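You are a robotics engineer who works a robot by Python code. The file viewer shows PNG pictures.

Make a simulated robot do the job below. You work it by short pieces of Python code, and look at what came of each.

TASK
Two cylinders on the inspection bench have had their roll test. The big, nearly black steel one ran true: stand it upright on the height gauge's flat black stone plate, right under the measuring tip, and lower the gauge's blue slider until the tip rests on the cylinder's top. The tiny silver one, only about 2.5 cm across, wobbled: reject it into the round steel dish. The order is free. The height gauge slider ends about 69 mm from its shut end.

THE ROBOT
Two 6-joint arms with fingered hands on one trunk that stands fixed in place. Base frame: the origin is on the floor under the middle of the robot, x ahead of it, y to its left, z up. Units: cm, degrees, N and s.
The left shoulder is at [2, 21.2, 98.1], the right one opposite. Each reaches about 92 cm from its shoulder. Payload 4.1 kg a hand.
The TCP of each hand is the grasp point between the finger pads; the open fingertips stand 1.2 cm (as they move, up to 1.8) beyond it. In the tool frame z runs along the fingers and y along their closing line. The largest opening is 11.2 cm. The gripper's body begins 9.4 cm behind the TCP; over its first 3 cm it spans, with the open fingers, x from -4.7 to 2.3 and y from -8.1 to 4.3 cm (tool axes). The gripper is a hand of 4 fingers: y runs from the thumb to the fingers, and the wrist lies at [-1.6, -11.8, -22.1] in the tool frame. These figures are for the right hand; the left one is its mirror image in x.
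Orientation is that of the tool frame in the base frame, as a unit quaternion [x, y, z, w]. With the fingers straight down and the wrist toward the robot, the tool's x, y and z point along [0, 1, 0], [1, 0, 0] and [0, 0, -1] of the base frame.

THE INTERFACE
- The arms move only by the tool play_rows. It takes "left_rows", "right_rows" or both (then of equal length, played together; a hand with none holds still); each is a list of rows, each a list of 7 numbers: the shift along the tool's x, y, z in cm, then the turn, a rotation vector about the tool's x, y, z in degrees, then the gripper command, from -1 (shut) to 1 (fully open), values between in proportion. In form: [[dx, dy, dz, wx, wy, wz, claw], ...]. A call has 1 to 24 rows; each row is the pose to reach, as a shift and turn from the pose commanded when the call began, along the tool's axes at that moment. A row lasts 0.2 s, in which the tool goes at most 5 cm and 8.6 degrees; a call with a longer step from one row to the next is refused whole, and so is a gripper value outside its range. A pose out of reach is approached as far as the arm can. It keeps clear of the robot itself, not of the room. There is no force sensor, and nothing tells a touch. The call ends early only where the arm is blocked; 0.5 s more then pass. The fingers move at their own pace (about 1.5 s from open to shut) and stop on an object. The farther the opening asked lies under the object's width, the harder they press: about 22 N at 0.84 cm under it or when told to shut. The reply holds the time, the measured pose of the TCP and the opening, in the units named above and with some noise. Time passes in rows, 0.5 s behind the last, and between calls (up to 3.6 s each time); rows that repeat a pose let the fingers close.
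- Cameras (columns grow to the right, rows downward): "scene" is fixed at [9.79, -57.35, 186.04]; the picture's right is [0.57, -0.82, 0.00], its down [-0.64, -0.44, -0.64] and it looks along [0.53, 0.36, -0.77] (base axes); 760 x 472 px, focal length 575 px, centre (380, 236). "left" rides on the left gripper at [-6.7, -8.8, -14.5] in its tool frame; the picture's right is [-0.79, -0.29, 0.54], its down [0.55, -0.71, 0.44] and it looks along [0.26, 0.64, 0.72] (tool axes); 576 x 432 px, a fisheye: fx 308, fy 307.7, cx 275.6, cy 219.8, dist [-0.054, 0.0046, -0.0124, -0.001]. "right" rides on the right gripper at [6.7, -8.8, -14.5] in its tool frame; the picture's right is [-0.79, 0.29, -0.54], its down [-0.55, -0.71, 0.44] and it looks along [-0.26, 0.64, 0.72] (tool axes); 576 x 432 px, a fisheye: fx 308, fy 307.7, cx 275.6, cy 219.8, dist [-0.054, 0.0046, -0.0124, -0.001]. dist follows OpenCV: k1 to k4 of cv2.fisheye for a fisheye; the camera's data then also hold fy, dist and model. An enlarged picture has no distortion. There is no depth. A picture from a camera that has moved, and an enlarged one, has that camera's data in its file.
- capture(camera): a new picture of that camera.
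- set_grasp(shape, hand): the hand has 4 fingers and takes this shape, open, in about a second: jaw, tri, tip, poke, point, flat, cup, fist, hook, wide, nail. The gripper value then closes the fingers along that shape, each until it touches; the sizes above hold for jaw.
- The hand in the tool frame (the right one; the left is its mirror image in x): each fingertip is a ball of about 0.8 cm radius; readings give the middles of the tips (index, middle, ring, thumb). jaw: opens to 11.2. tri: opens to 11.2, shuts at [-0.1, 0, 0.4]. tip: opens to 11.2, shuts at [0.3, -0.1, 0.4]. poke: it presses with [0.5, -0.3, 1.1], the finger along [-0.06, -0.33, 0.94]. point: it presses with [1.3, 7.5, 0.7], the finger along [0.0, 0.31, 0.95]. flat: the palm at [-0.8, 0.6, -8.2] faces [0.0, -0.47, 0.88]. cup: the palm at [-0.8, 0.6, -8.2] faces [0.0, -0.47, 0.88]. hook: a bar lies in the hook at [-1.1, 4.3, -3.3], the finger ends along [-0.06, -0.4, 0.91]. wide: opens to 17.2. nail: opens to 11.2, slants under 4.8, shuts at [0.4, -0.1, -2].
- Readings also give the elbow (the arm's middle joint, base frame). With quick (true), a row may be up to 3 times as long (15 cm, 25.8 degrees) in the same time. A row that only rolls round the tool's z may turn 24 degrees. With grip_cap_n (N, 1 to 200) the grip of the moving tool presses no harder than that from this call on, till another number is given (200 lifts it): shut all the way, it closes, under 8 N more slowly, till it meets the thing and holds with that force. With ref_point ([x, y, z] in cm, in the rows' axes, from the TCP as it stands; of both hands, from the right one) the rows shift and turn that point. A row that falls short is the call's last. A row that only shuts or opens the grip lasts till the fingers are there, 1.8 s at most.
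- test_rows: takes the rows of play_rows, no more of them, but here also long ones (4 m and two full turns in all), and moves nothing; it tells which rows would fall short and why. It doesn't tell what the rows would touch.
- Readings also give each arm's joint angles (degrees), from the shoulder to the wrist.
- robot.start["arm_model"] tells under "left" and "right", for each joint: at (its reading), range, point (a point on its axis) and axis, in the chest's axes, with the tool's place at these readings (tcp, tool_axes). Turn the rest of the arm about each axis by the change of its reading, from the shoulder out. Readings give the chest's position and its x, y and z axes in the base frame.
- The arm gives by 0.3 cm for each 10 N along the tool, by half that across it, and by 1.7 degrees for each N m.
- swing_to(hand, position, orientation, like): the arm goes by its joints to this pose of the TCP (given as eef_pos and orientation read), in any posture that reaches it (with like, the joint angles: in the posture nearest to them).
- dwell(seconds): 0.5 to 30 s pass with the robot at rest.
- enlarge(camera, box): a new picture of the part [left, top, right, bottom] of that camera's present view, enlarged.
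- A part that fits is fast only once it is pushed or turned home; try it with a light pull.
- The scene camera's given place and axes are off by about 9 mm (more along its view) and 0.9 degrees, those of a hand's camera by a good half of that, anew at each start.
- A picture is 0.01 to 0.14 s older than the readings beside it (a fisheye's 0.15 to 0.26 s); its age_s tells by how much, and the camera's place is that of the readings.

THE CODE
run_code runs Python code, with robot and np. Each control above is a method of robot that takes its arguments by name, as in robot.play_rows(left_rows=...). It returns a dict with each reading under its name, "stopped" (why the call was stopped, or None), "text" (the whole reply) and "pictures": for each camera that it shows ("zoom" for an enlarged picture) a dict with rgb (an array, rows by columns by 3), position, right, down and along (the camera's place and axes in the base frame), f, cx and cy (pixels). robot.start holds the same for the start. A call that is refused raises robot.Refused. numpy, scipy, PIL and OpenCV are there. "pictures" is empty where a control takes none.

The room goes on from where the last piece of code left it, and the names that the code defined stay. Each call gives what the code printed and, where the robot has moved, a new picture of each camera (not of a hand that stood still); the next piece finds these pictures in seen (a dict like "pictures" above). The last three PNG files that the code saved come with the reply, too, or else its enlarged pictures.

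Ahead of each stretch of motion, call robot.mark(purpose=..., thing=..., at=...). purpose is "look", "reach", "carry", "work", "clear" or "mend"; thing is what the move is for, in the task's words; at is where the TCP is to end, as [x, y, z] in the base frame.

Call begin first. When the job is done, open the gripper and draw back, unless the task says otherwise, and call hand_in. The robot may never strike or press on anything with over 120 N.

Request:
begin()

```text
The code runs in /workdir/runs/start0.
time: 0.0
left_eef_pos: [31.92, -3.09, 127.62]
left_orientation: [0.857, 0.515, 0.0, 0.0]
left_gripper_width: 11.17
left_shape: jaw
left_fingertips: [[-1.32, 6.28, 0.39], [1.11, 6.46, 0.35], [3.4, 6.37, -0.05], [0.06, -6.37, 0.24]]
left_joint angles: [-67.0, 11.7, 0.0, 77.9, -30.1, 78.8, 36.1]
left_elbow: [6.44, 23.85, 135.12]
right_eef_pos: [30.73, -34.83, 125.49]
right_orientation: [0.857, 0.516, 0.002, 0.0]
right_gripper_width: 11.18
right_shape: jaw
right_fingertips: [[1.17, 6.31, 0.41], [-1.05, 6.42, 0.46], [-3.41, 6.38, 0.01], [0.02, -6.3, 0.2]]
right_joint angles: [-37.1, -17.1, 0.0, 96.9, -48.6, 90.9, 53.9]
right_elbow: [-3.73, -37.99, 131.15]
chest position: [0.02, 0.1, 98.11]
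chest axes: [[1.0, 0.0, 0.0], [0.0, 1.0, 0.0], [0.0, 0.0, 1.0]]
at 0 s; pictures: scene, right, left
```

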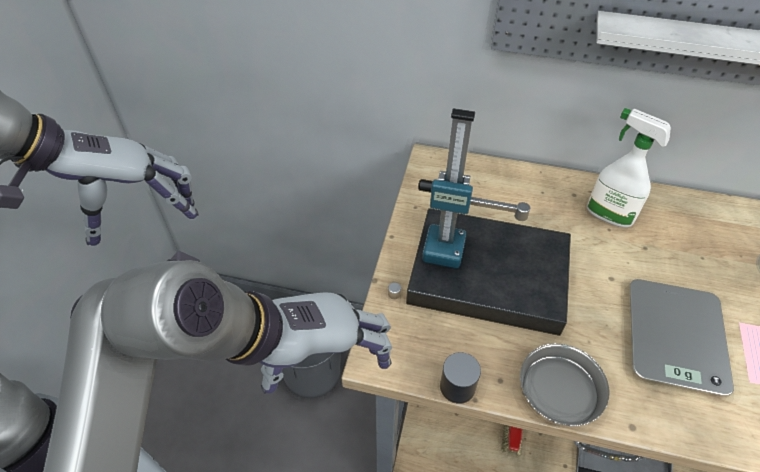

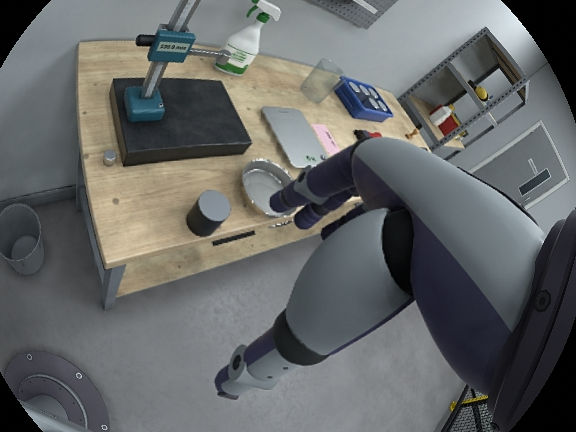

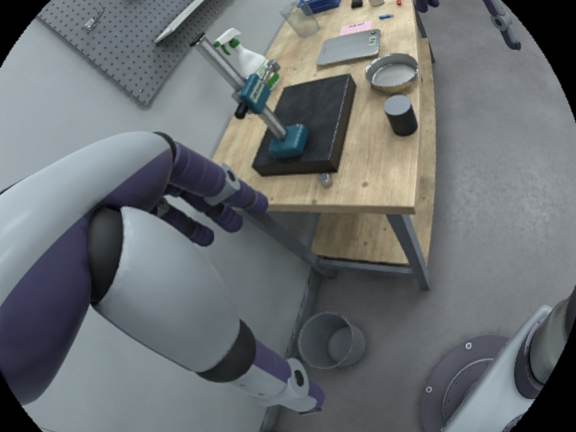

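```python
import numpy as np, json
from PIL import Image
S=robot.start
print(S.keys())
for k,v in S['pictures'].items():
    print(k,{a:(b if a!='rgb' else b.shape) for a,b in v.items()})
print(json.dumps(S['arm_model'],default=lambda o:np.asarray(o).tolist()))
z1=robot.enlarge(camera='scene',box=[380,90,600,290])
z2=robot.enlarge(camera='scene',box=[370,260,630,440])
z3=robot.enlarge(camera='scene',box=[405,155,545,255])
for z in (z1,z2,z3):
    print({a:(b if a!='rgb' else b.shape) for a,b in z['pictures']['zoom'].items()})
```

```text
dict_keys(['stopped', 'text', 'time', 'left_eef_pos', 'left_orientation', 'left_gripper_width', 'left_shape', 'left_fingertips', 'left_joint angles', 'left_elbow', 'right_eef_pos', 'right_orientation', 'right_gripper_width', 'right_shape', 'right_fingertips', 'right_joint angles', 'right_elbow', 'chest position', 'chest axes', 'pictures', 'arm_model'])
scene {'position': array([  9.79, -57.35, 186.04]), 'right': array([ 0.5651, -0.825 ,  0.    ]), 'down': array([-0.6363, -0.4358, -0.6366]), 'along': array([ 0.5252,  0.3597, -0.7712]), 'f': 574.7, 'cx': 380.0, 'cy': 236.0, 'age_s': 0.076, 'rgb': (472, 760, 3)}
right {'position': array([ 25.86, -24.78, 139.87]), 'right': array([-0.1202, -0.8351,  0.5368]), 'down': array([-0.8861, -0.1536, -0.4372]), 'along': array([ 0.4476, -0.5283, -0.7215]), 'f': 308.0, 'cx': 275.6, 'cy': 219.8, 'fy': 307.7, 'dist': array([-0.054 ,  0.0046, -0.0124, -0.001 ]), 'model': 'fisheye', 'age_s': 0.208, 'rgb': (432, 576, 3)}
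left {'position': array([ 21.05,  -4.91, 142.06]), 'right': array([-0.6252, -0.5663, -0.5371]), 'down': array([-0.3686,  0.8208, -0.4365]), 'along': array([ 0.688 , -0.0749, -0.7218]), 'f': 308.0, 'cx': 275.6, 'cy': 219.8, 'fy': 307.7, 'dist': array([-0.054 ,  0.0046, -0.0124, -0.001 ]), 'model': 'fisheye', 'age_s': 0.227, 'rgb': (432, 576, 3)}
{"left": {"at": [-66.99, 11.73, 0.0, 77.91, -30.14, 78.78, 36.13], "range": [[-129.0, 129.0], [-84.0, 118.0], [0.0, 0.0], [2.0, 147.0], [-164.0, 164.0], [-115.0, 115.0], [-172.0, 172.0]], "point": [[2.0, 15.66, -15.14], [2.0, 21.19, 0.0], [2.89, 22.98, 10.99], [6.35, 23.82, 37.05], [9.85, 17.33, 43.35], [22.29, 3.95, 51.7], [26.01, 1.97, 46.11]], "axis": [[0.0, 0.3429, 0.9394], [0.9204, 0.3673, -0.1341], [0.0, 0.0, 0.0], [0.9204, 0.3673, -0.1341], [-0.391, 0.8624, -0.3215], [0.7948, 0.4925, 0.3547], [-0.5314, 0.2824, 0.7987]], "slides": [false, false, false, false, false, false, false], "tcp": [31.95, -3.06, 29.57], "tool_axes": [[0.469, 0.8832, -0.0002], [0.8832, -0.469, -0.0001], [-0.0002, -0.0002, -1.0]]}, "right": {"at": [-37.09, -17.15, 0.0, 96.92, -48.59, 90.93, 53.88], "range": [[-129.0, 129.0], [-84.0, 118.0], [0.0, 0.0], [2.0, 147.0], [-164.0, 164.0], [-115.0, 115.0], [-172.0, 172.0]], "point": [[2.0, -15.66, -15.14], [2.0, -21.19, 0.0], [-0.63, -26.72, 9.34], [-3.98, -38.01, 32.87], [2.55, -35.13, 39.42], [19.37, -30.81, 49.52], [23.11, -32.77, 43.94]], "axis": [[0.0, 0.3429, -0.9394], [-0.6031, 0.7493, 0.2735], [0.0, 0.0, 0.0], [-0.6031, 0.7493, 0.2735], [0.785, 0.4967, 0.3703], [-0.2927, 0.8241, -0.4849], [0.5332, -0.2802, -0.7983]], "slides": [false, false, false, false, false, false, false], "tcp": [30.63, -34.84, 27.4], "tool_axes": [[0.4686, 0.8834, 0.0029], [0.8834, -0.4686, 0.0007], [0.0019, 0.0022, -1.0]]}}
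{'position': array([  9.79, -57.35, 186.04]), 'right': array([ 0.5651, -0.825 ,  0.    ]), 'down': array([-0.6363, -0.4358, -0.6366]), 'along': array([ 0.5252,  0.3597, -0.7712]), 'f': 1356.3, 'cx': 120.4, 'cy': 344.6, 'age_s': 0.076, 'rgb': (472, 760, 3)}
{'position': array([  9.79, -57.35, 186.04]), 'right': array([ 0.5651, -0.825 ,  0.    ]), 'down': array([-0.6363, -0.4358, -0.6366]), 'along': array([ 0.5252,  0.3597, -0.7712]), 'f': 1507.0, 'cx': 65.3, 'cy': -62.9, 'age_s': 0.076, 'rgb': (472, 760, 3)}
{'position': array([  9.79, -57.35, 186.04]), 'right': array([ 0.5651, -0.825 ,  0.    ]), 'down': array([-0.6363, -0.4358, -0.6366]), 'along': array([ 0.5252,  0.3597, -0.7712]), 'f': 2712.6, 'cx': -68.4, 'cy': 382.3, 'age_s': 0.076, 'rgb': (472, 760, 3)}
at 0 s; pictures: 002_zoom.png, 003_zoom.png, 004_zoom.png
```

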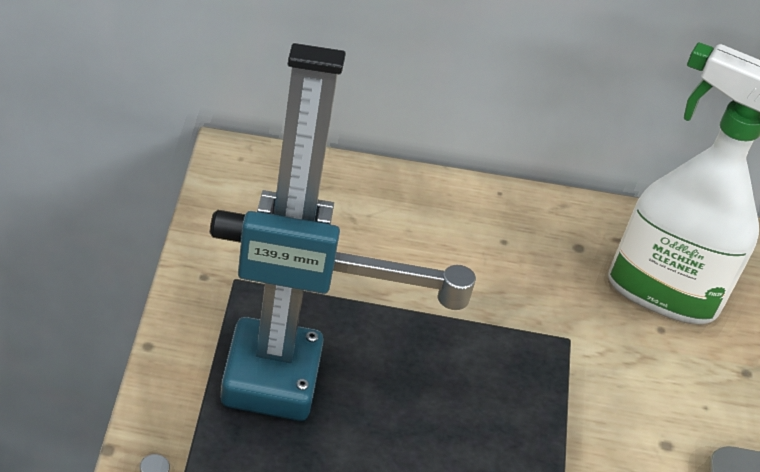

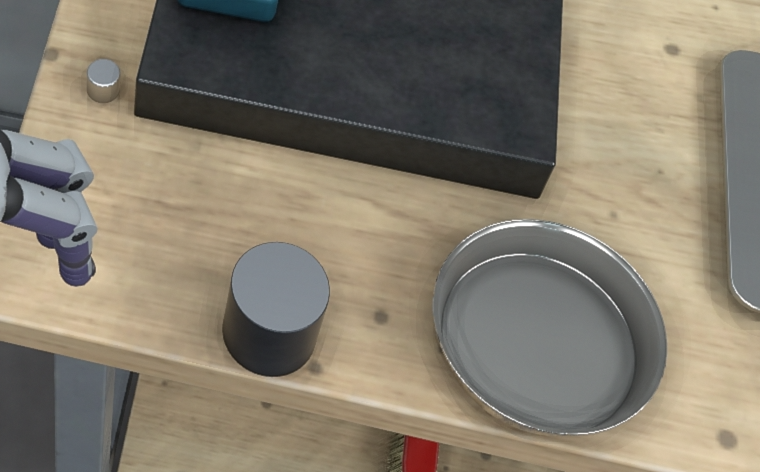

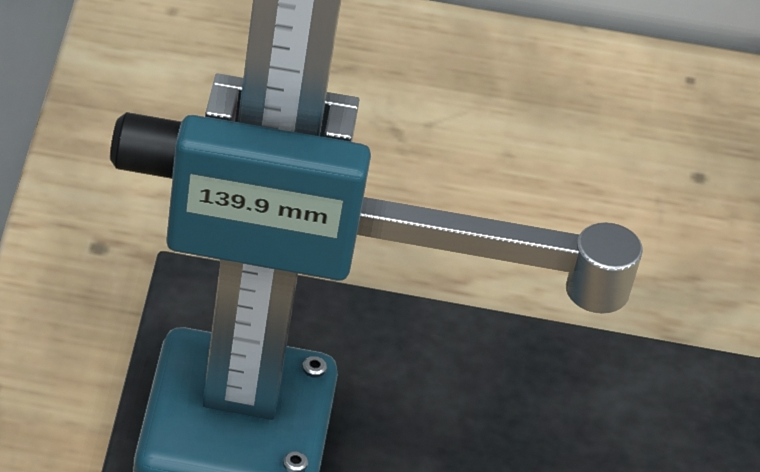

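```python
def cam(z): 
    return z['pictures']['zoom']
Z={'s1':cam(z1),'s2':cam(z2),'s3':cam(z3)}
Z['r1']=cam(robot.enlarge(camera='right',box=[70,0,270,180]))
Z['r2']=cam(robot.enlarge(camera='right',box=[80,120,320,280]))
Z['l1']=cam(robot.enlarge(camera='left',box=[180,20,440,220]))
for k in ('r1','r2','l1'):
    print(k,{a:(b if a!='rgb' else b.shape) for a,b in Z[k].items()})
```

```text
r1 {'position': array([ 25.86, -24.78, 139.87]), 'right': array([-0.1202, -0.8351,  0.5368]), 'down': array([-0.8861, -0.1536, -0.4372]), 'along': array([ 0.4476, -0.5283, -0.7215]), 'f': 486.2, 'cx': 584.8, 'cy': 632.4, 'age_s': 0.208, 'rgb': (576, 576, 3)}
r2 {'position': array([ 25.86, -24.78, 139.87]), 'right': array([-0.1202, -0.8351,  0.5368]), 'down': array([-0.8861, -0.1536, -0.4372]), 'along': array([ 0.4476, -0.5283, -0.7215]), 'f': 602.0, 'cx': 484.4, 'cy': 339.6, 'age_s': 0.208, 'rgb': (576, 576, 3)}
l1 {'position': array([ 21.05,  -4.91, 142.06]), 'right': array([-0.6252, -0.5663, -0.5371]), 'down': array([-0.3686,  0.8208, -0.4365]), 'along': array([ 0.688 , -0.0749, -0.7218]), 'f': 494.6, 'cx': 195.4, 'cy': 518.9, 'age_s': 0.227, 'rgb': (576, 576, 3)}
at 0 s; pictures: 005_zoom.png, 006_zoom.png, 007_zoom.png
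```

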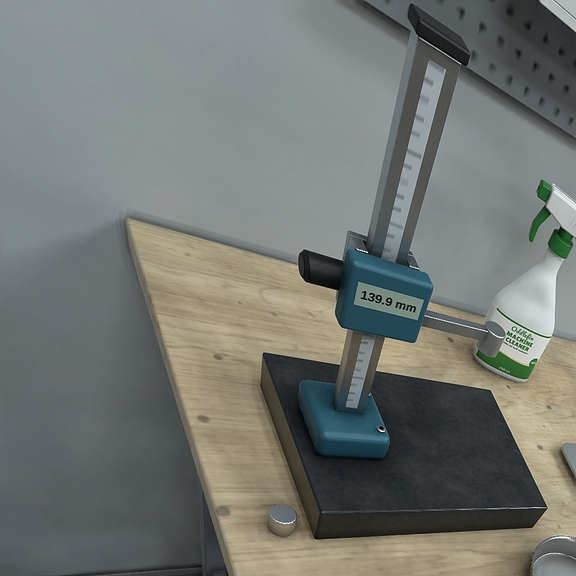

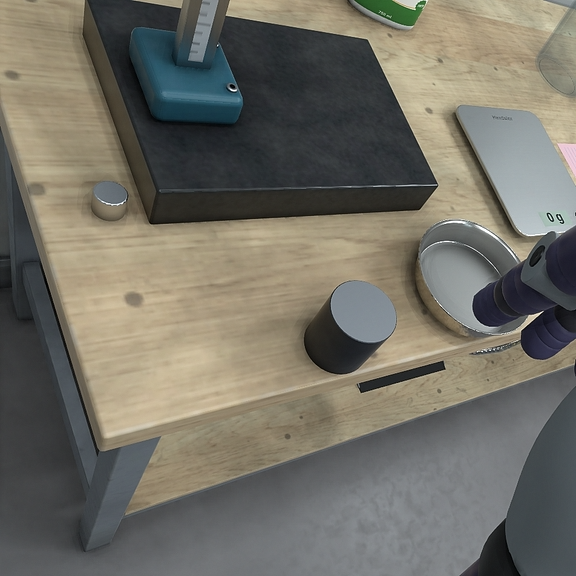

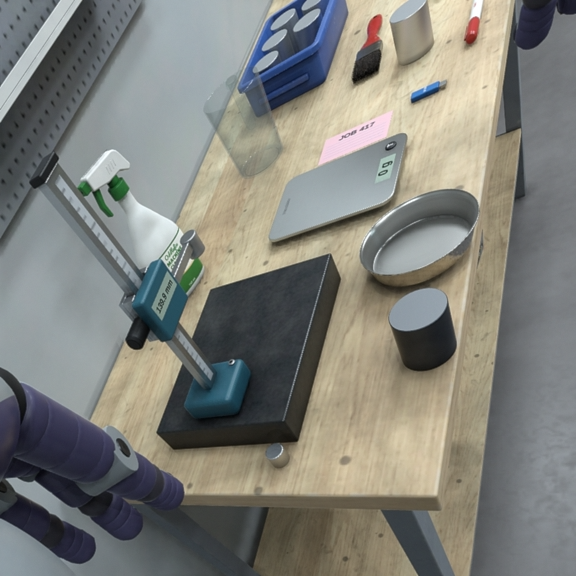

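```python
import cv2
from PIL import ImageDraw
def grid(pic,name,scale=1.5,step=50,crop=None):
    im=Image.fromarray(pic['rgb'])
    x0,y0=0,0
    if crop is not None:
        x0,y0=crop[:2]; im=im.crop(crop)
    im=im.resize((int(im.width*scale),int(im.height*scale)),Image.LANCZOS)
    d=ImageDraw.Draw(im,'RGBA')
    H,W=pic['rgb'].shape[:2]
    for x in range(0,W,step):
        X=(x-x0+0.5)*scale-0.5
        d.line([(X,0),(X,im.height)],fill=(255,255,0,70)); d.text((X+2,2),str(x),fill=(255,0,0,255))
    for y in range(0,H,step):
        Y=(y-y0+0.5)*scale-0.5
        d.line([(0,Y),(im.width,Y)],fill=(255,255,0,70)); d.text((2,Y+2),str(y),fill=(255,0,0,255))
    im.save(name)
Z['s4']=cam(robot.enlarge(camera='scene',box=[335,195,585,415]))
Z['r3']=cam(robot.enlarge(camera='right',box=[85,60,260,180]))
Z['l2']=cam(robot.enlarge(camera='left',box=[245,60,425,220]))
grid(Z['s4'],'a.png',2);grid(Z['r3'],'b.png',2);grid(Z['l2'],'c.png',2)
for k in ('s4','r3','l2'):
    print(k,{a:(b if a!='rgb' else b.shape) for a,b in Z[k].items()})
```

```text
s4 {'position': array([  9.79, -57.35, 186.04]), 'right': array([ 0.5651, -0.825 ,  0.    ]), 'down': array([-0.6363, -0.4358, -0.6366]), 'along': array([ 0.5252,  0.3597, -0.7712]), 'f': 1233.0, 'cx': 208.4, 'cy': 88.0, 'age_s': 0.076, 'rgb': (472, 760, 3)}
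r3 {'position': array([ 25.86, -24.78, 139.87]), 'right': array([-0.1202, -0.8351,  0.5368]), 'down': array([-0.8861, -0.1536, -0.4372]), 'along': array([ 0.4476, -0.5283, -0.7215]), 'f': 713.5, 'cx': 612.1, 'cy': 591.2, 'age_s': 0.208, 'rgb': (576, 576, 3)}
l2 {'position': array([ 21.05,  -4.91, 142.06]), 'right': array([-0.6252, -0.5663, -0.5371]), 'down': array([-0.3686,  0.8208, -0.4365]), 'along': array([ 0.688 , -0.0749, -0.7218]), 'f': 794.1, 'cx': 88.5, 'cy': 548.5, 'age_s': 0.227, 'rgb': (576, 576, 3)}
at 0 s; pictures: a.png, b.png, c.png
```

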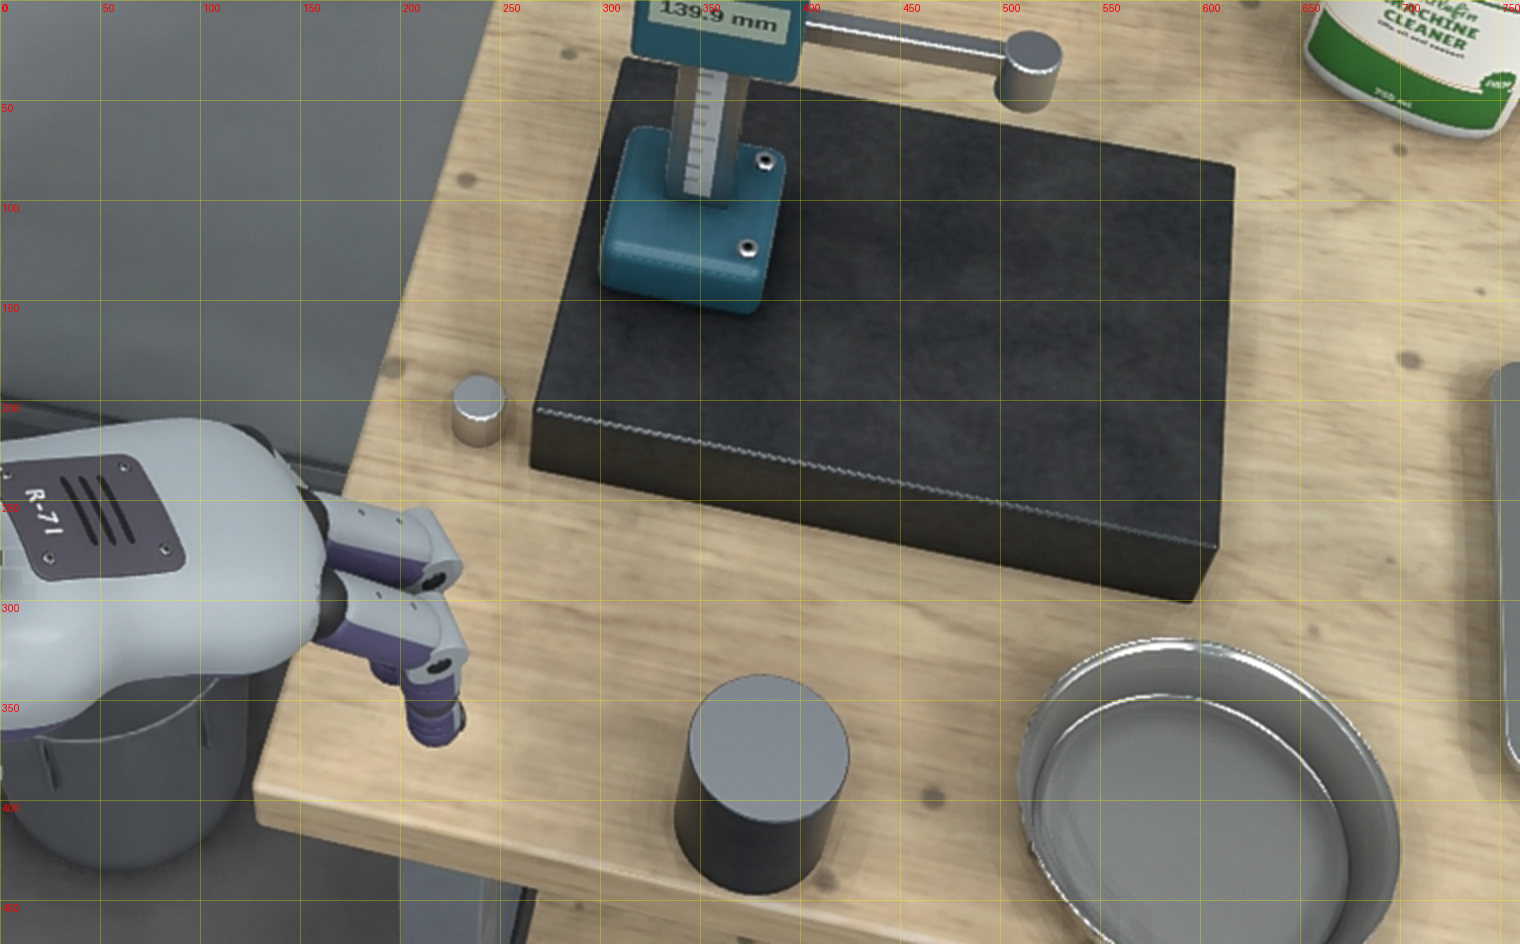

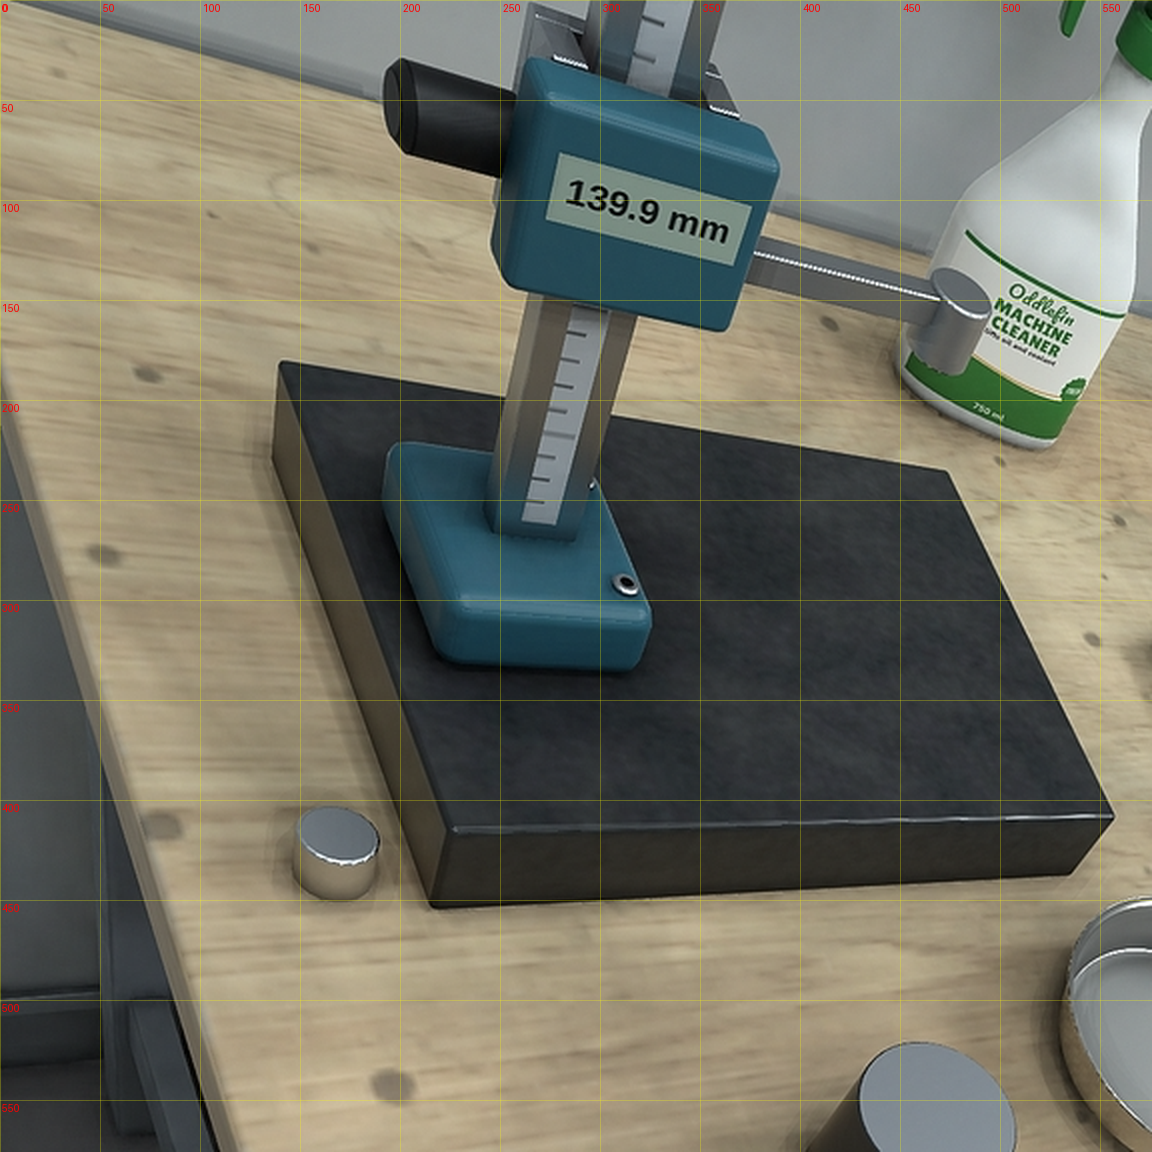

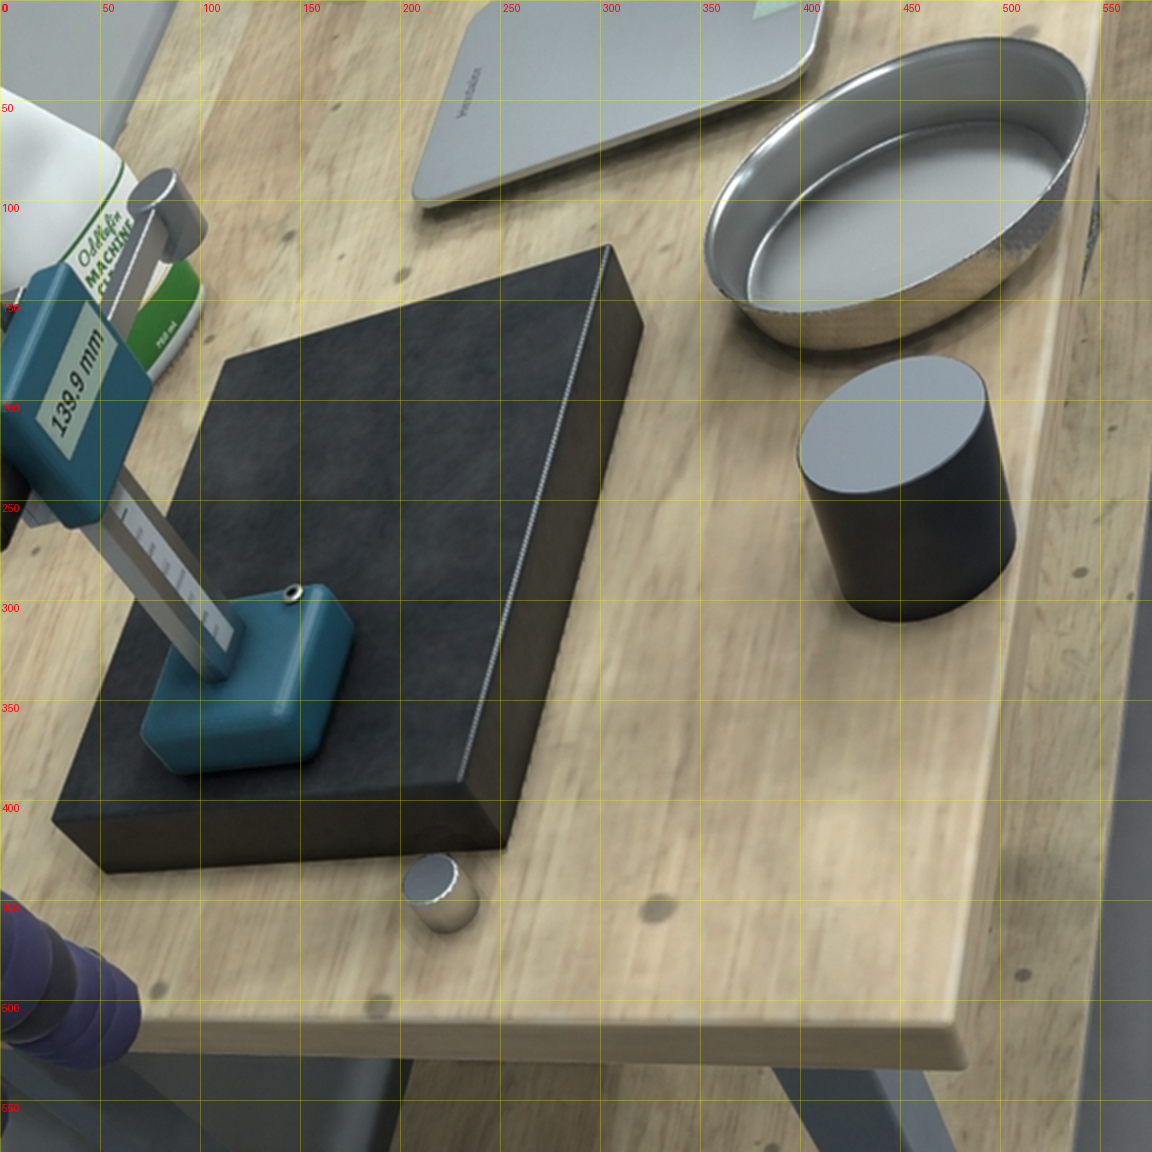

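```python
from scipy.optimize import least_squares
from scipy.spatial.transform import Rotation as Rot
np.set_printoptions(precision=2,suppress=True,linewidth=150)
def h(p): return ((p[0]+0.5)/2-0.5,(p[1]+0.5)/2-0.5)
obs={
'FL':{'s4':h((535,407)),'r3':h((449,828)),'l2':h((461,783))},
'FR':{'s4':h((1219,547)),'r3':h((1114,816)),'l2':h((610,244))},
'BR':{'s4':h((1236,166)),'r3':h((948,471)),'l2':h((226,359))},
'BL':{'s4':h((624,57)),'r3':h((280,361)),'l2':h((52,820))},
'FLb':{'s4':h((530,467)),'r3':h((431,908)),'l2':h((506,848))},
'FRb':{'s4':h((1192,603)),'r3':h((1070,874)),'l2':h((644,325))},
'BLb':{'r3':h((272,460)),'l2':h((106,873))},
'screw':{'s4':h((748,247)),'r3':h((625,583)),'l2':h((292,593))},
'tiptop':{'s4':h((1034,52)),'r3':h((960,294)),'l2':h((152,194))},
'small':{'s4':h((479,397)),'r3':h((339,835)),'l2':h((432,879))},
'big':{'s4':h((769,748)),'r2':(363,312),'l2':h((892,424))},
'k1':{'s4':h((467,180)),'r3':h((103,555)),'l2':h((158,991))},
'k2':{'s4':h((393,367)),'r3':h((162,826)),'l2':h((378,1006))},
'k3':{'r3':h((393,1086)),'l2':h((657,908))},
'k4':{'s4':h((1409,360)),'r3':h((1093,639)),'l2':h((402,274))},
'dTL':{'s3':(190,175),'r3':h((560,153)),'l2':h((36,421))},
'dTR':{'s3':(342,200),'r3':h((752,207)),'l2':h((86,302))},
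'dBL':{'s3':(187,213),'r3':h((546,219)),'l2':h((59,460))},
'dBR':{'s3':(337,238),'r3':h((734,265)),'l2':h((110,342))},
'corner':{'s4':h((254,790)),'r2':(100,441),'l2':h((952,1022))},
}
def camR(c): return np.array([c['right'],c['down'],c['along']]).T
def corr(c,d):
    R=camR(c); U,_,Vt=np.linalg.svd(R); R=U@Vt
    return np.array(c['position'])+R@d[:3], R@Rot.from_rotvec(np.radians(d[3:])).as_matrix()
def proj(c,P,d=np.zeros(6)):
    p,R=corr(c,d); q=(np.asarray(P,float)-p)@R
    if c.get('model')=='fisheye':
        r=np.hypot(q[...,0],q[...,1]); th=np.arctan2(r,q[...,2]); k=c['dist']
        td=th*(1+k[0]*th**2+k[1]*th**4+k[2]*th**6+k[3]*th**8)
        return np.stack([c['f']*td*q[...,0]/r+c['cx'],c['fy']*td*q[...,1]/r+c['cy']],-1)
    return np.stack([c['f']*q[...,0]/q[...,2]+c['cx'],c['f']*q[...,1]/q[...,2]+c['cy']],-1)
def ray(c,uv,d=np.zeros(6)):
    p,R=corr(c,d); v=np.array([(uv[0]-c['cx'])/c['f'],(uv[1]-c['cy'])/c['f'],1]); v=R@v
    return p,v/np.linalg.norm(v)
def tri(rs):
    A=0;b=0
    for p,v in rs:
        M=np.eye(3)-np.outer(v,v);A=A+M;b=b+M@p
    return np.linalg.solve(A,b)
names=list(obs)
P0=np.array([tri([ray(Z[k],uv) for k,uv in obs[n].items()]) for n in names])
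ci={'s':0,'r':1,'l':2}
def res(x):
    D=x[:18].reshape(3,6);P=x[18:].reshape(-1,3);r=[]
    for i,n in enumerate(names):
        for k,uv in obs[n].items():
            r+=list((proj(Z[k],P[i],D[ci[k[0]]])-uv)/(Z[k]['f']*0.001))
    r+=list(D[0]/[.5,.5,.8,.5,.5,.5]);r+=list(D[1]/[.3,.3,.45,.3,.3,.3]);r+=list(D[2]/[.3,.3,.45,.3,.3,.3])
    I={n:P[i] for i,n in enumerate(names)}
    t=np.array([I[n][2] for n in('FL','FR','BR','BL')]);r+=list((t-t.mean())/0.05)
    t=np.array([I[n][2] for n in('FLb','FRb','BLb','k1','k2','k3','k4')]);r+=list((t-t.mean())/0.05)
    for a in('FL','FR','BL'): r+=list((I[a]-I[a+'b'])[:2]/0.05)
    return np.array(r)
sol=least_squares(res,np.r_[np.zeros(18),P0.ravel()])
D=sol.x[:18].reshape(3,6);PT=dict(zip(names,sol.x[18:].reshape(-1,3)))
print(D,np.sqrt(np.mean(sol.fun**2)),np.abs(sol.fun).max())
for i,n in enumerate(names): print(n,P0[i],PT[n])
print(np.linalg.norm(PT['FL']-PT['FR']),np.linalg.norm(PT['FL']-PT['BL']),np.linalg.norm(PT['BL']-PT['BR']),np.linalg.norm(PT['FR']-PT['BR']))
```

```text
[[-0.26  0.2  -0.48 -0.19 -0.56 -0.64]
 [ 0.17 -0.33 -0.64 -0.06  0.07 -0.11]
 [ 0.29  0.13  0.73  0.24  0.11  0.09]] 0.7228811542485791 3.5257445236199403
FL [ 63.38 -26.73  94.47] [ 61.99 -26.42  95.72]
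FR [ 74.15 -54.61  94.68] [ 72.94 -53.84  95.69]
BR [ 95.24 -46.83  94.26] [ 93.03 -45.95  95.7 ]
BL [ 84.69 -18.57  93.78] [ 82.05 -18.48  95.7 ]
FLb [ 63.29 -26.71  89.72] [ 61.99 -26.43  90.99]
FRb [ 74.13 -54.62  89.91] [ 72.93 -53.85  90.98]
BLb [ 83.41 -18.45  89.87] [ 82.06 -18.46  91.  ]
screw [ 74.21 -31.13  98.23] [ 72.43 -30.65  99.58]
tiptop [ 80.29 -39.63 111.26] [ 78.58 -38.94 112.13]
small [ 63.97 -23.44  91.85] [ 62.45 -23.23  93.32]
big [ 53.52 -43.73  97.16] [ 52.85 -43.29  97.74]
k1 [ 76.91 -14.28  88.6 ] [ 74.26 -14.42  90.97]
k2 [ 64.64 -18.15  89.18] [ 62.89 -18.13  90.97]
k3 [ 54.58 -26.28  90.34] [ 54.24 -26.14  90.97]
k4 [ 92.93 -57.82  89.54] [ 91.02 -56.79  90.97]
dTL [ 72.16 -26.05 113.94] [ 70.39 -25.67 114.87]
dTR [ 74.12 -31.32 114.04] [ 72.43 -30.82 114.87]
dBL [ 72.3  -26.01 111.96] [ 70.61 -25.67 112.88]
dBR [ 74.2  -31.32 112.09] [ 72.56 -30.84 112.95]
corner [ 42.84 -25.84  90.28] [ 42.14 -25.56  91.05]
29.52083126118948 21.574941132723495 29.58828202113656 21.586014068130176
at 0 s; pictures: none, as the robot has not moved
```

```python
def onz(c,uv,z,d):
    p,v=ray(c,uv,d); return p+v*(z-p[2])/v[2]
O=PT['FL'].copy(); O[2]=0
U=(PT['FR']-PT['FL']+PT['BR']-PT['BL']);U[2]=0;U/=np.linalg.norm(U);V=np.array([-U[1],U[0],0])
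def B(P): P=np.asarray(P)-O; return np.stack([P@U,P@V,P[...,2]],-1)
def W(u,v,z): return O+u*U+v*V+np.array([0,0,z])
print('yaw V',np.degrees(np.arctan2(V[1],V[0])))
for n in PT: print(n,B(PT[n]))
# dish rim: fit circle to rim points in two views
rim={'s2':[(433,300),(460,243),(525,220),(600,242),(650,295),(666,352),(640,408),(570,434),(500,410),(450,358)],
     'l2':[h(p) for p in [(704,250),(740,172),(850,85),(990,37),(1060,55),(1088,110),(1040,200),(900,292),(800,313),(730,298)]]}
def fitcirc(pts,x0):
    def r(x):
        o=[]
        for k,L in pts.items():
            for uv in L:
                P=onz(Z[k],uv,x[2],D[ci[k[0]]]); o.append(np.hypot(*(P[:2]-x[:2]))-x[3])
        return o
    s=least_squares(r,x0); return s.x,np.abs(s.fun).max()
dish,e=fitcirc(rim,[58,-59,95,7]);print('dish',dish,e,B(dish[:3]))
big,e=fitcirc({'s2':[(231,282),(276,242),(329,292),(285,331),(243,255),(315,258),(247,316),(317,319)],'l2':[h(p) for p in [(798,452),(850,492),(986,395),(935,356),(860,375),(930,470)]]},[53,-43,97.7,3]);print('big',big,e)
sm,e=fitcirc({'s4':[h(p) for p in[(454,397),(480,375),(505,398),(478,419)]],'r3':[h(p) for p in[(299,828),(330,806),(379,842),(348,864)]]},[62,-23,93.3,1.2]);print('small',sm,e)
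Z['s5']=cam(robot.enlarge(camera='scene',box=[405,160,495,225]))
Z['r4']=cam(robot.enlarge(camera='right',box=[130,10,230,80]))
Z['l3']=cam(robot.enlarge(camera='left',box=[220,55,290,125]))
grid(Z['s5'],'a.png',1.5);grid(Z['r4'],'b.png',1.5);grid(Z['l3'],'c.png',1.5)
```

```text
yaw V 21.765864004557333
FL [ 0.    0.   95.72]
FR [29.52 -0.01 95.69]
BR [29.65 21.58 95.7 ]
BL [ 0.06 21.57 95.7 ]
FLb [ 0.01 -0.01 90.99]
FRb [29.53 -0.01 90.98]
BLb [ 0.05 21.59 91.  ]
screw [ 7.8   8.12 99.58]
tiptop [ 17.78  10.76 112.13]
small [-2.79  1.6  93.32]
big [ 12.28 -14.75  97.74]
k1 [-6.59 15.84 90.97]
k2 [-7.37  3.9  90.97]
k3 [-3.13 -7.1  90.97]
k4 [38.96 15.69 90.97]
dTL [  2.42   8.07 114.87]
dTR [  7.96   8.06 114.87]
dBL [  2.49   8.28 112.88]
dBR [  8.02   8.17 112.95]
corner [ -8.16 -18.12  91.05]
dish [ 62.27 -58.32  94.75   7.35] 0.20373413802521156 [ 29.73 -11.57  94.75]
big [ 52.92 -43.29  97.75   3.09] 0.04953112653091818
small [ 62.37 -23.25  93.54   1.19] 0.0651197829584873
at 0 s; pictures: a.png, b.png, c.png
```

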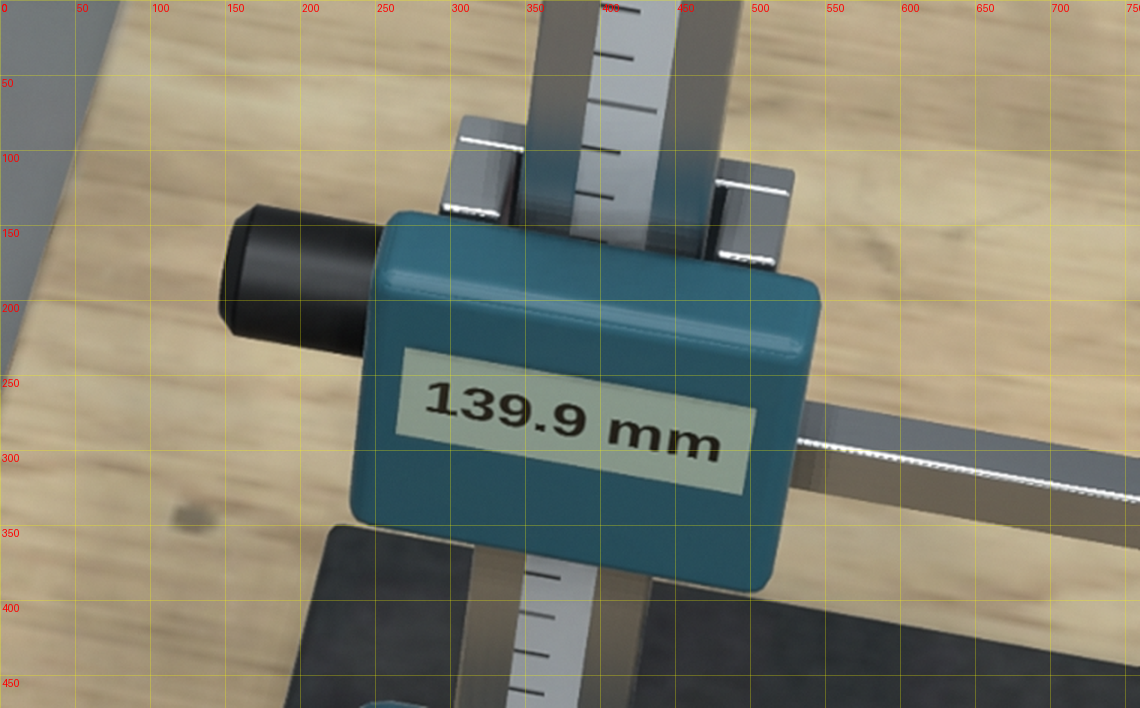

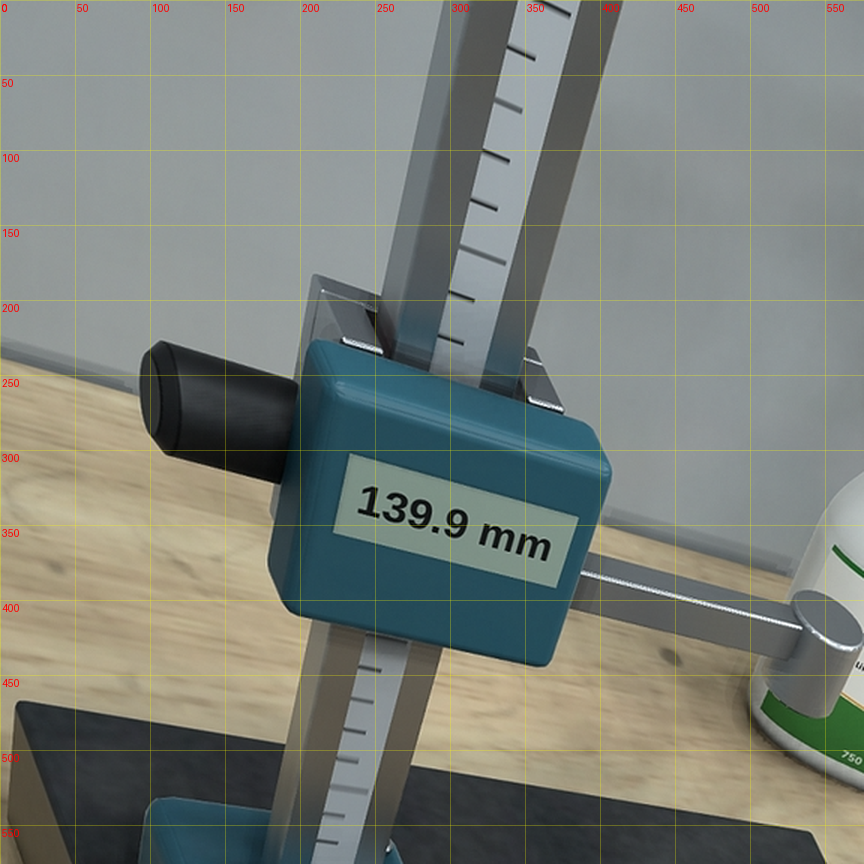

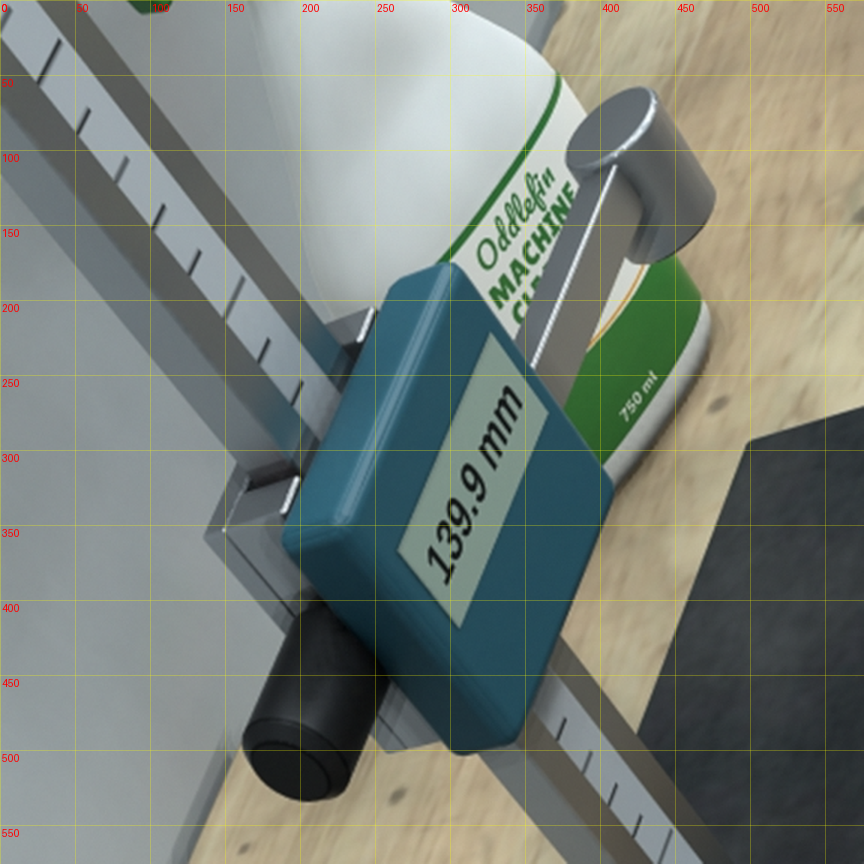

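```python
def boxedges(u0,u1,v0,v1,z0,z1):
    c=[W(u,v,z) for u in(u0,u1) for v in(v0,v1) for z in(z0,z1)]
    return [np.linspace(c[i],c[j],8) for i in range(8) for j in range(i+1,8) if bin(i^j).count('1')==1]
def circ(c,r,a=np.array([1.,0,0]),b=np.array([0,1.,0])):
    t=np.linspace(0,2*np.pi,49);return np.asarray(c)+r*np.outer(np.cos(t),a)+r*np.outer(np.sin(t),b)
def overlay(pic,lines,d,name,scale=1.5):
    im=Image.fromarray(pic['rgb']);im=im.resize((int(im.width*scale),int(im.height*scale)),Image.LANCZOS);dr=ImageDraw.Draw(im)
    for L in lines:
        q=(proj(pic,L,d)+0.5)*scale-0.5; dr.line([tuple(p) for p in q],fill=(255,0,0),width=1)
    im.save(name)
def t15(p): return ((p[0]+0.5)/1.5-0.5,(p[1]+0.5)/1.5-0.5)
def T(dct): return B(tri([ray(Z[k],uv,D[ci[k[0]]]) for k,uv in dct.items()]))
print('knob end',T({'r4':t15((153,395)),'l3':t15((295,765))}))
print('backplate TL',T({'r4':t15((314,274)),'l3':t15((205,537)),'s5':t15((462,116))}))
Zup=np.array([0,0,1.])
model=boxedges(1.85,8.6,8.2,10.1,110.7,116.3)+boxedges(3.8,6.7,10.0,11.6,99.5,131)+[circ(W(17.78,10.76,112.13),1.2),circ(W(17.78,10.76,109.7),1.2)]
for k,n in(('s5','a.png'),('r4','b.png'),('l3','c.png')): overlay(Z[k],model,D[ci[k[0]]],n)
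# arm model
AM=S['arm_model']['right'];CH=np.array([0,0,98.1])
def fk(q,AM=AM,allp=False):
    R=np.eye(3);t=np.zeros(3);pts=[]
    for i in range(7):
        p=np.array(AM['point'][i]);a=np.array(AM['axis'][i])
        pts.append(R@p+t+CH)
        if i==2: continue
        Ri=Rot.from_rotvec(a/np.linalg.norm(a)*np.radians(q[i]-AM['at'][i])).as_matrix()
        t=t+R@(p-Ri@p);R=R@Ri
    P=R@np.array(AM['tcp'])+t+CH;Rt=R@np.array(AM['tool_axes']).T
    return (P,Rt,np.array(pts)) if allp else (P,Rt)
def ik(P,R,q0,AM=AM):
    idx=[0,1,3,4,5,6];rg=np.array(AM['range'])[idx]
    def r(x):
        q=np.zeros(7);q[idx]=x;p,Rt=fk(q,AM)
        return np.r_[p-P,30*Rot.from_matrix(Rt@R.T).as_rotvec()]
    s=least_squares(r,np.clip(np.array(q0)[idx],rg[:,0]+.01,rg[:,1]-.01),bounds=(rg[:,0],rg[:,1]));q=np.zeros(7);q[idx]=s.x
    return q,np.linalg.norm(s.fun)
def ori(yaw,roll=0,pitch=0):
    # yaw: heading of tool y (deg, base). roll>0: tool z leans toward tool +x (left). pitch>0: tool z leans toward +y
    a=np.radians(yaw);y=np.array([np.cos(a),np.sin(a),0]);z=np.array([0,0,-1.]);R=np.array([np.cross(y,z),y,z]).T
    return R@Rot.from_euler('y',roll,degrees=True).as_matrix()@Rot.from_euler('x',-pitch,degrees=True).as_matrix()
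q0=S['right_joint angles']
YV=21.77
def show(n,P,R,q):
    q,e=ik(P,R,q);_,_,pts=fk(q,allp=True);print(n,q,'err%.2f'%e,'elbow',pts[3],'wrist',pts[5],'z',R[:,2]);return q
for yw in (10,22,35):
    q=show('small %d'%yw,W(-2.79,1.6,92.6),ori(yw),q0)
for yw in (22,0,-20,-40):
    show('dish %d'%yw,W(29.7,-11.6,93.5),ori(yw),q)
for yw in (-90,-68,-50):
  for rl in (45,60,70):
    qq=show('big %d %d'%(yw,rl),W(12.28,-14.75,96),ori(yw,rl),q0)
    show('   place',W(17.78,10.76,100.7),ori(yw,rl),qq)
```

```text
knob end [ -0.92  10.3  113.54]
backplate TL [  2.54  11.93 116.31]
small 10 [ -5.32  31.21   0.   100.17 -47.53  18.16  30.44] err0.00 elbow [ 24.3  -29.52 126.95] wrist [ 51.09 -26.91 114.73] z [ 0.  0. -1.]
small 22 [ -4.84  33.05   0.    89.97 -15.48  24.12 -11.01] err0.00 elbow [ 25.27 -29.36 126.22] wrist [ 52.1  -29.18 114.73] z [ 0.  0. -1.]
small 35 [ -2.67  35.7    0.    79.62   2.72  35.05 -39.51] err0.00 elbow [ 26.65 -29.75 124.9 ] wrist [ 53.71 -31.35 114.74] z [ 0.  0. -1.]
dish 22 [ 28.59  57.     0.    10.2   12.2   78.69 -55.37] err1.80 elbow [ 31.15 -42.02 108.83] wrist [ 50.17 -62.75 115.1 ] z [ 0.  0. -1.]
dish 0 [ 25.84  45.97   0.    37.86   1.1   54.8  -32.89] err0.00 elbow [ 28.36 -41.16 115.57] wrist [ 50.42 -59.94 115.64] z [ 0.  0. -1.]
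dish -20 [ 22.54  39.34   0.    58.65 -20.47  37.9    2.11] err0.00 elbow [ 26.39 -39.79 119.51] wrist [ 50.56 -55.8  115.63] z [ 0.  0. -1.]
dish -40 [ 20.15  37.8    0.    68.86 -47.37  36.68  44.14] err0.00 elbow [ 26.11 -38.83 120.6 ] wrist [ 52.12 -51.97 115.63] z [ 0.  0. -1.]
big -90 45 [  10.15   12.54    0.    125.61 -103.36   42.95  172.  ] err5.77 elbow [ 13.45 -35.31 130.79] wrist [ 39.27 -33.32 116.16] z [ 0.71  0.   -0.71]
   place [ -0.55  48.4    0.    68.54 -87.28  49.92 154.34] err0.00 elbow [ 32.25 -28.47 118.86] wrist [ 61.75 -27.13 115.19] z [ 0.71  0.   -0.71]
big -90 60 [  5.77  19.31   0.   124.26  50.96 -54.11  27.73] err0.00 elbow [ 17.66 -34.32 129.43] wrist [ 32.86 -31.47 105.64] z [ 0.87  0.   -0.5 ]
   place [  1.43  47.44   0.    55.74  90.23 -43.22 -25.43] err0.00 elbow [ 31.87 -29.61 118.98] wrist [ 58.59 -27.12 110.35] z [ 0.87  0.   -0.5 ]
big -90 70 [  6.55  23.73   0.   130.56  38.41 -66.35  46.46] err0.00 elbow [ 20.19 -34.34 128.02] wrist [ 31.49 -31.47 102.02] z [ 0.94  0.   -0.34]
   place [  0.58  47.53   0.    63.74  70.72 -43.64   0.38] err0.00 elbow [ 31.91 -29.18 119.08] wrist [ 57.22 -27.12 106.73] z [ 0.94  0.   -0.34]
big -68 45 [ 15.87  12.14   0.   114.17  58.73 -20.15 -10.11] err0.00 elbow [ 12.94 -36.34 130.5 ] wrist [ 32.83 -38.63 110.49] z [ 0.66  0.26 -0.71]
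   place [ 10.8   44.95   0.    49.69 132.88 -30.27 -87.73] err0.00 elbow [ 30.36 -34.43 118.58] wrist [ 58.57 -34.29 115.2 ] z [ 0.66  0.26 -0.71]
big -68 60 [ 17.05  14.74   0.   129.85  13.25 -39.35  43.22] err0.00 elbow [ 14.41 -36.8  129.74] wrist [ 29.88 -39.82 105.64] z [ 0.8   0.32 -0.5 ]
   place [ 11.19  42.03   0.    61.14 102.47 -14.32 -47.66] err0.00 elbow [ 29.1  -34.88 119.95] wrist [ 55.62 -35.47 110.35] z [ 0.8   0.32 -0.5 ]
big -68 70 [ 20.53  18.86   0.   135.66   0.58 -55.22  57.95] err0.00 elbow [ 16.49 -37.97 128.23] wrist [ 28.61 -40.34 102.02] z [ 0.87  0.35 -0.34]
   place [  7.17  42.49   0.    70.57  46.17 -19.11  15.95] err0.00 elbow [ 29.61 -33.02 120.39] wrist [ 54.35 -35.98 106.72] z [ 0.87  0.35 -0.34]
big -50 45 [ 20.76  11.97   0.   120.62  -5.98 -12.86  40.93] err0.00 elbow [ 12.54 -37.18 130.23] wrist [ 32.37 -45.05 110.48] z [ 0.54  0.45 -0.71]
   place [  7.89  43.36   0.    65.8  -41.9   14.8   82.5 ] err0.00 elbow [ 29.93 -33.26 119.85] wrist [ 58.1  -40.7  115.18] z [ 0.54  0.45 -0.71]
big -50 60 [ 29.28  15.14   0.   129.9  -32.   -36.52  68.26] err0.00 elbow [ 13.54 -39.27 128.74] wrist [ 29.93 -47.09 105.63] z [ 0.66  0.56 -0.5 ]
   place [ 10.71  42.21   0.    72.38 -22.05  -3.14  70.74] err0.00 elbow [ 29.22 -34.65 119.94] wrist [ 55.67 -42.74 110.33] z [ 0.66  0.56 -0.5 ]
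big -50 70 [ 33.59  19.14   0.   132.34 -37.48 -50.67  74.36] err0.00 elbow [ 15.02 -40.97 127.05] wrist [ 28.89 -47.97 102.01] z [ 0.72  0.6  -0.34]
   place [ 13.35  42.86   0.    78.69 -28.78 -18.2   82.  ] err0.00 elbow [ 29.23 -35.77 119.2 ] wrist [ 54.62 -43.62 106.71] z [ 0.72  0.6  -0.34]
at 0 s; pictures: a.png, b.png, c.png
```

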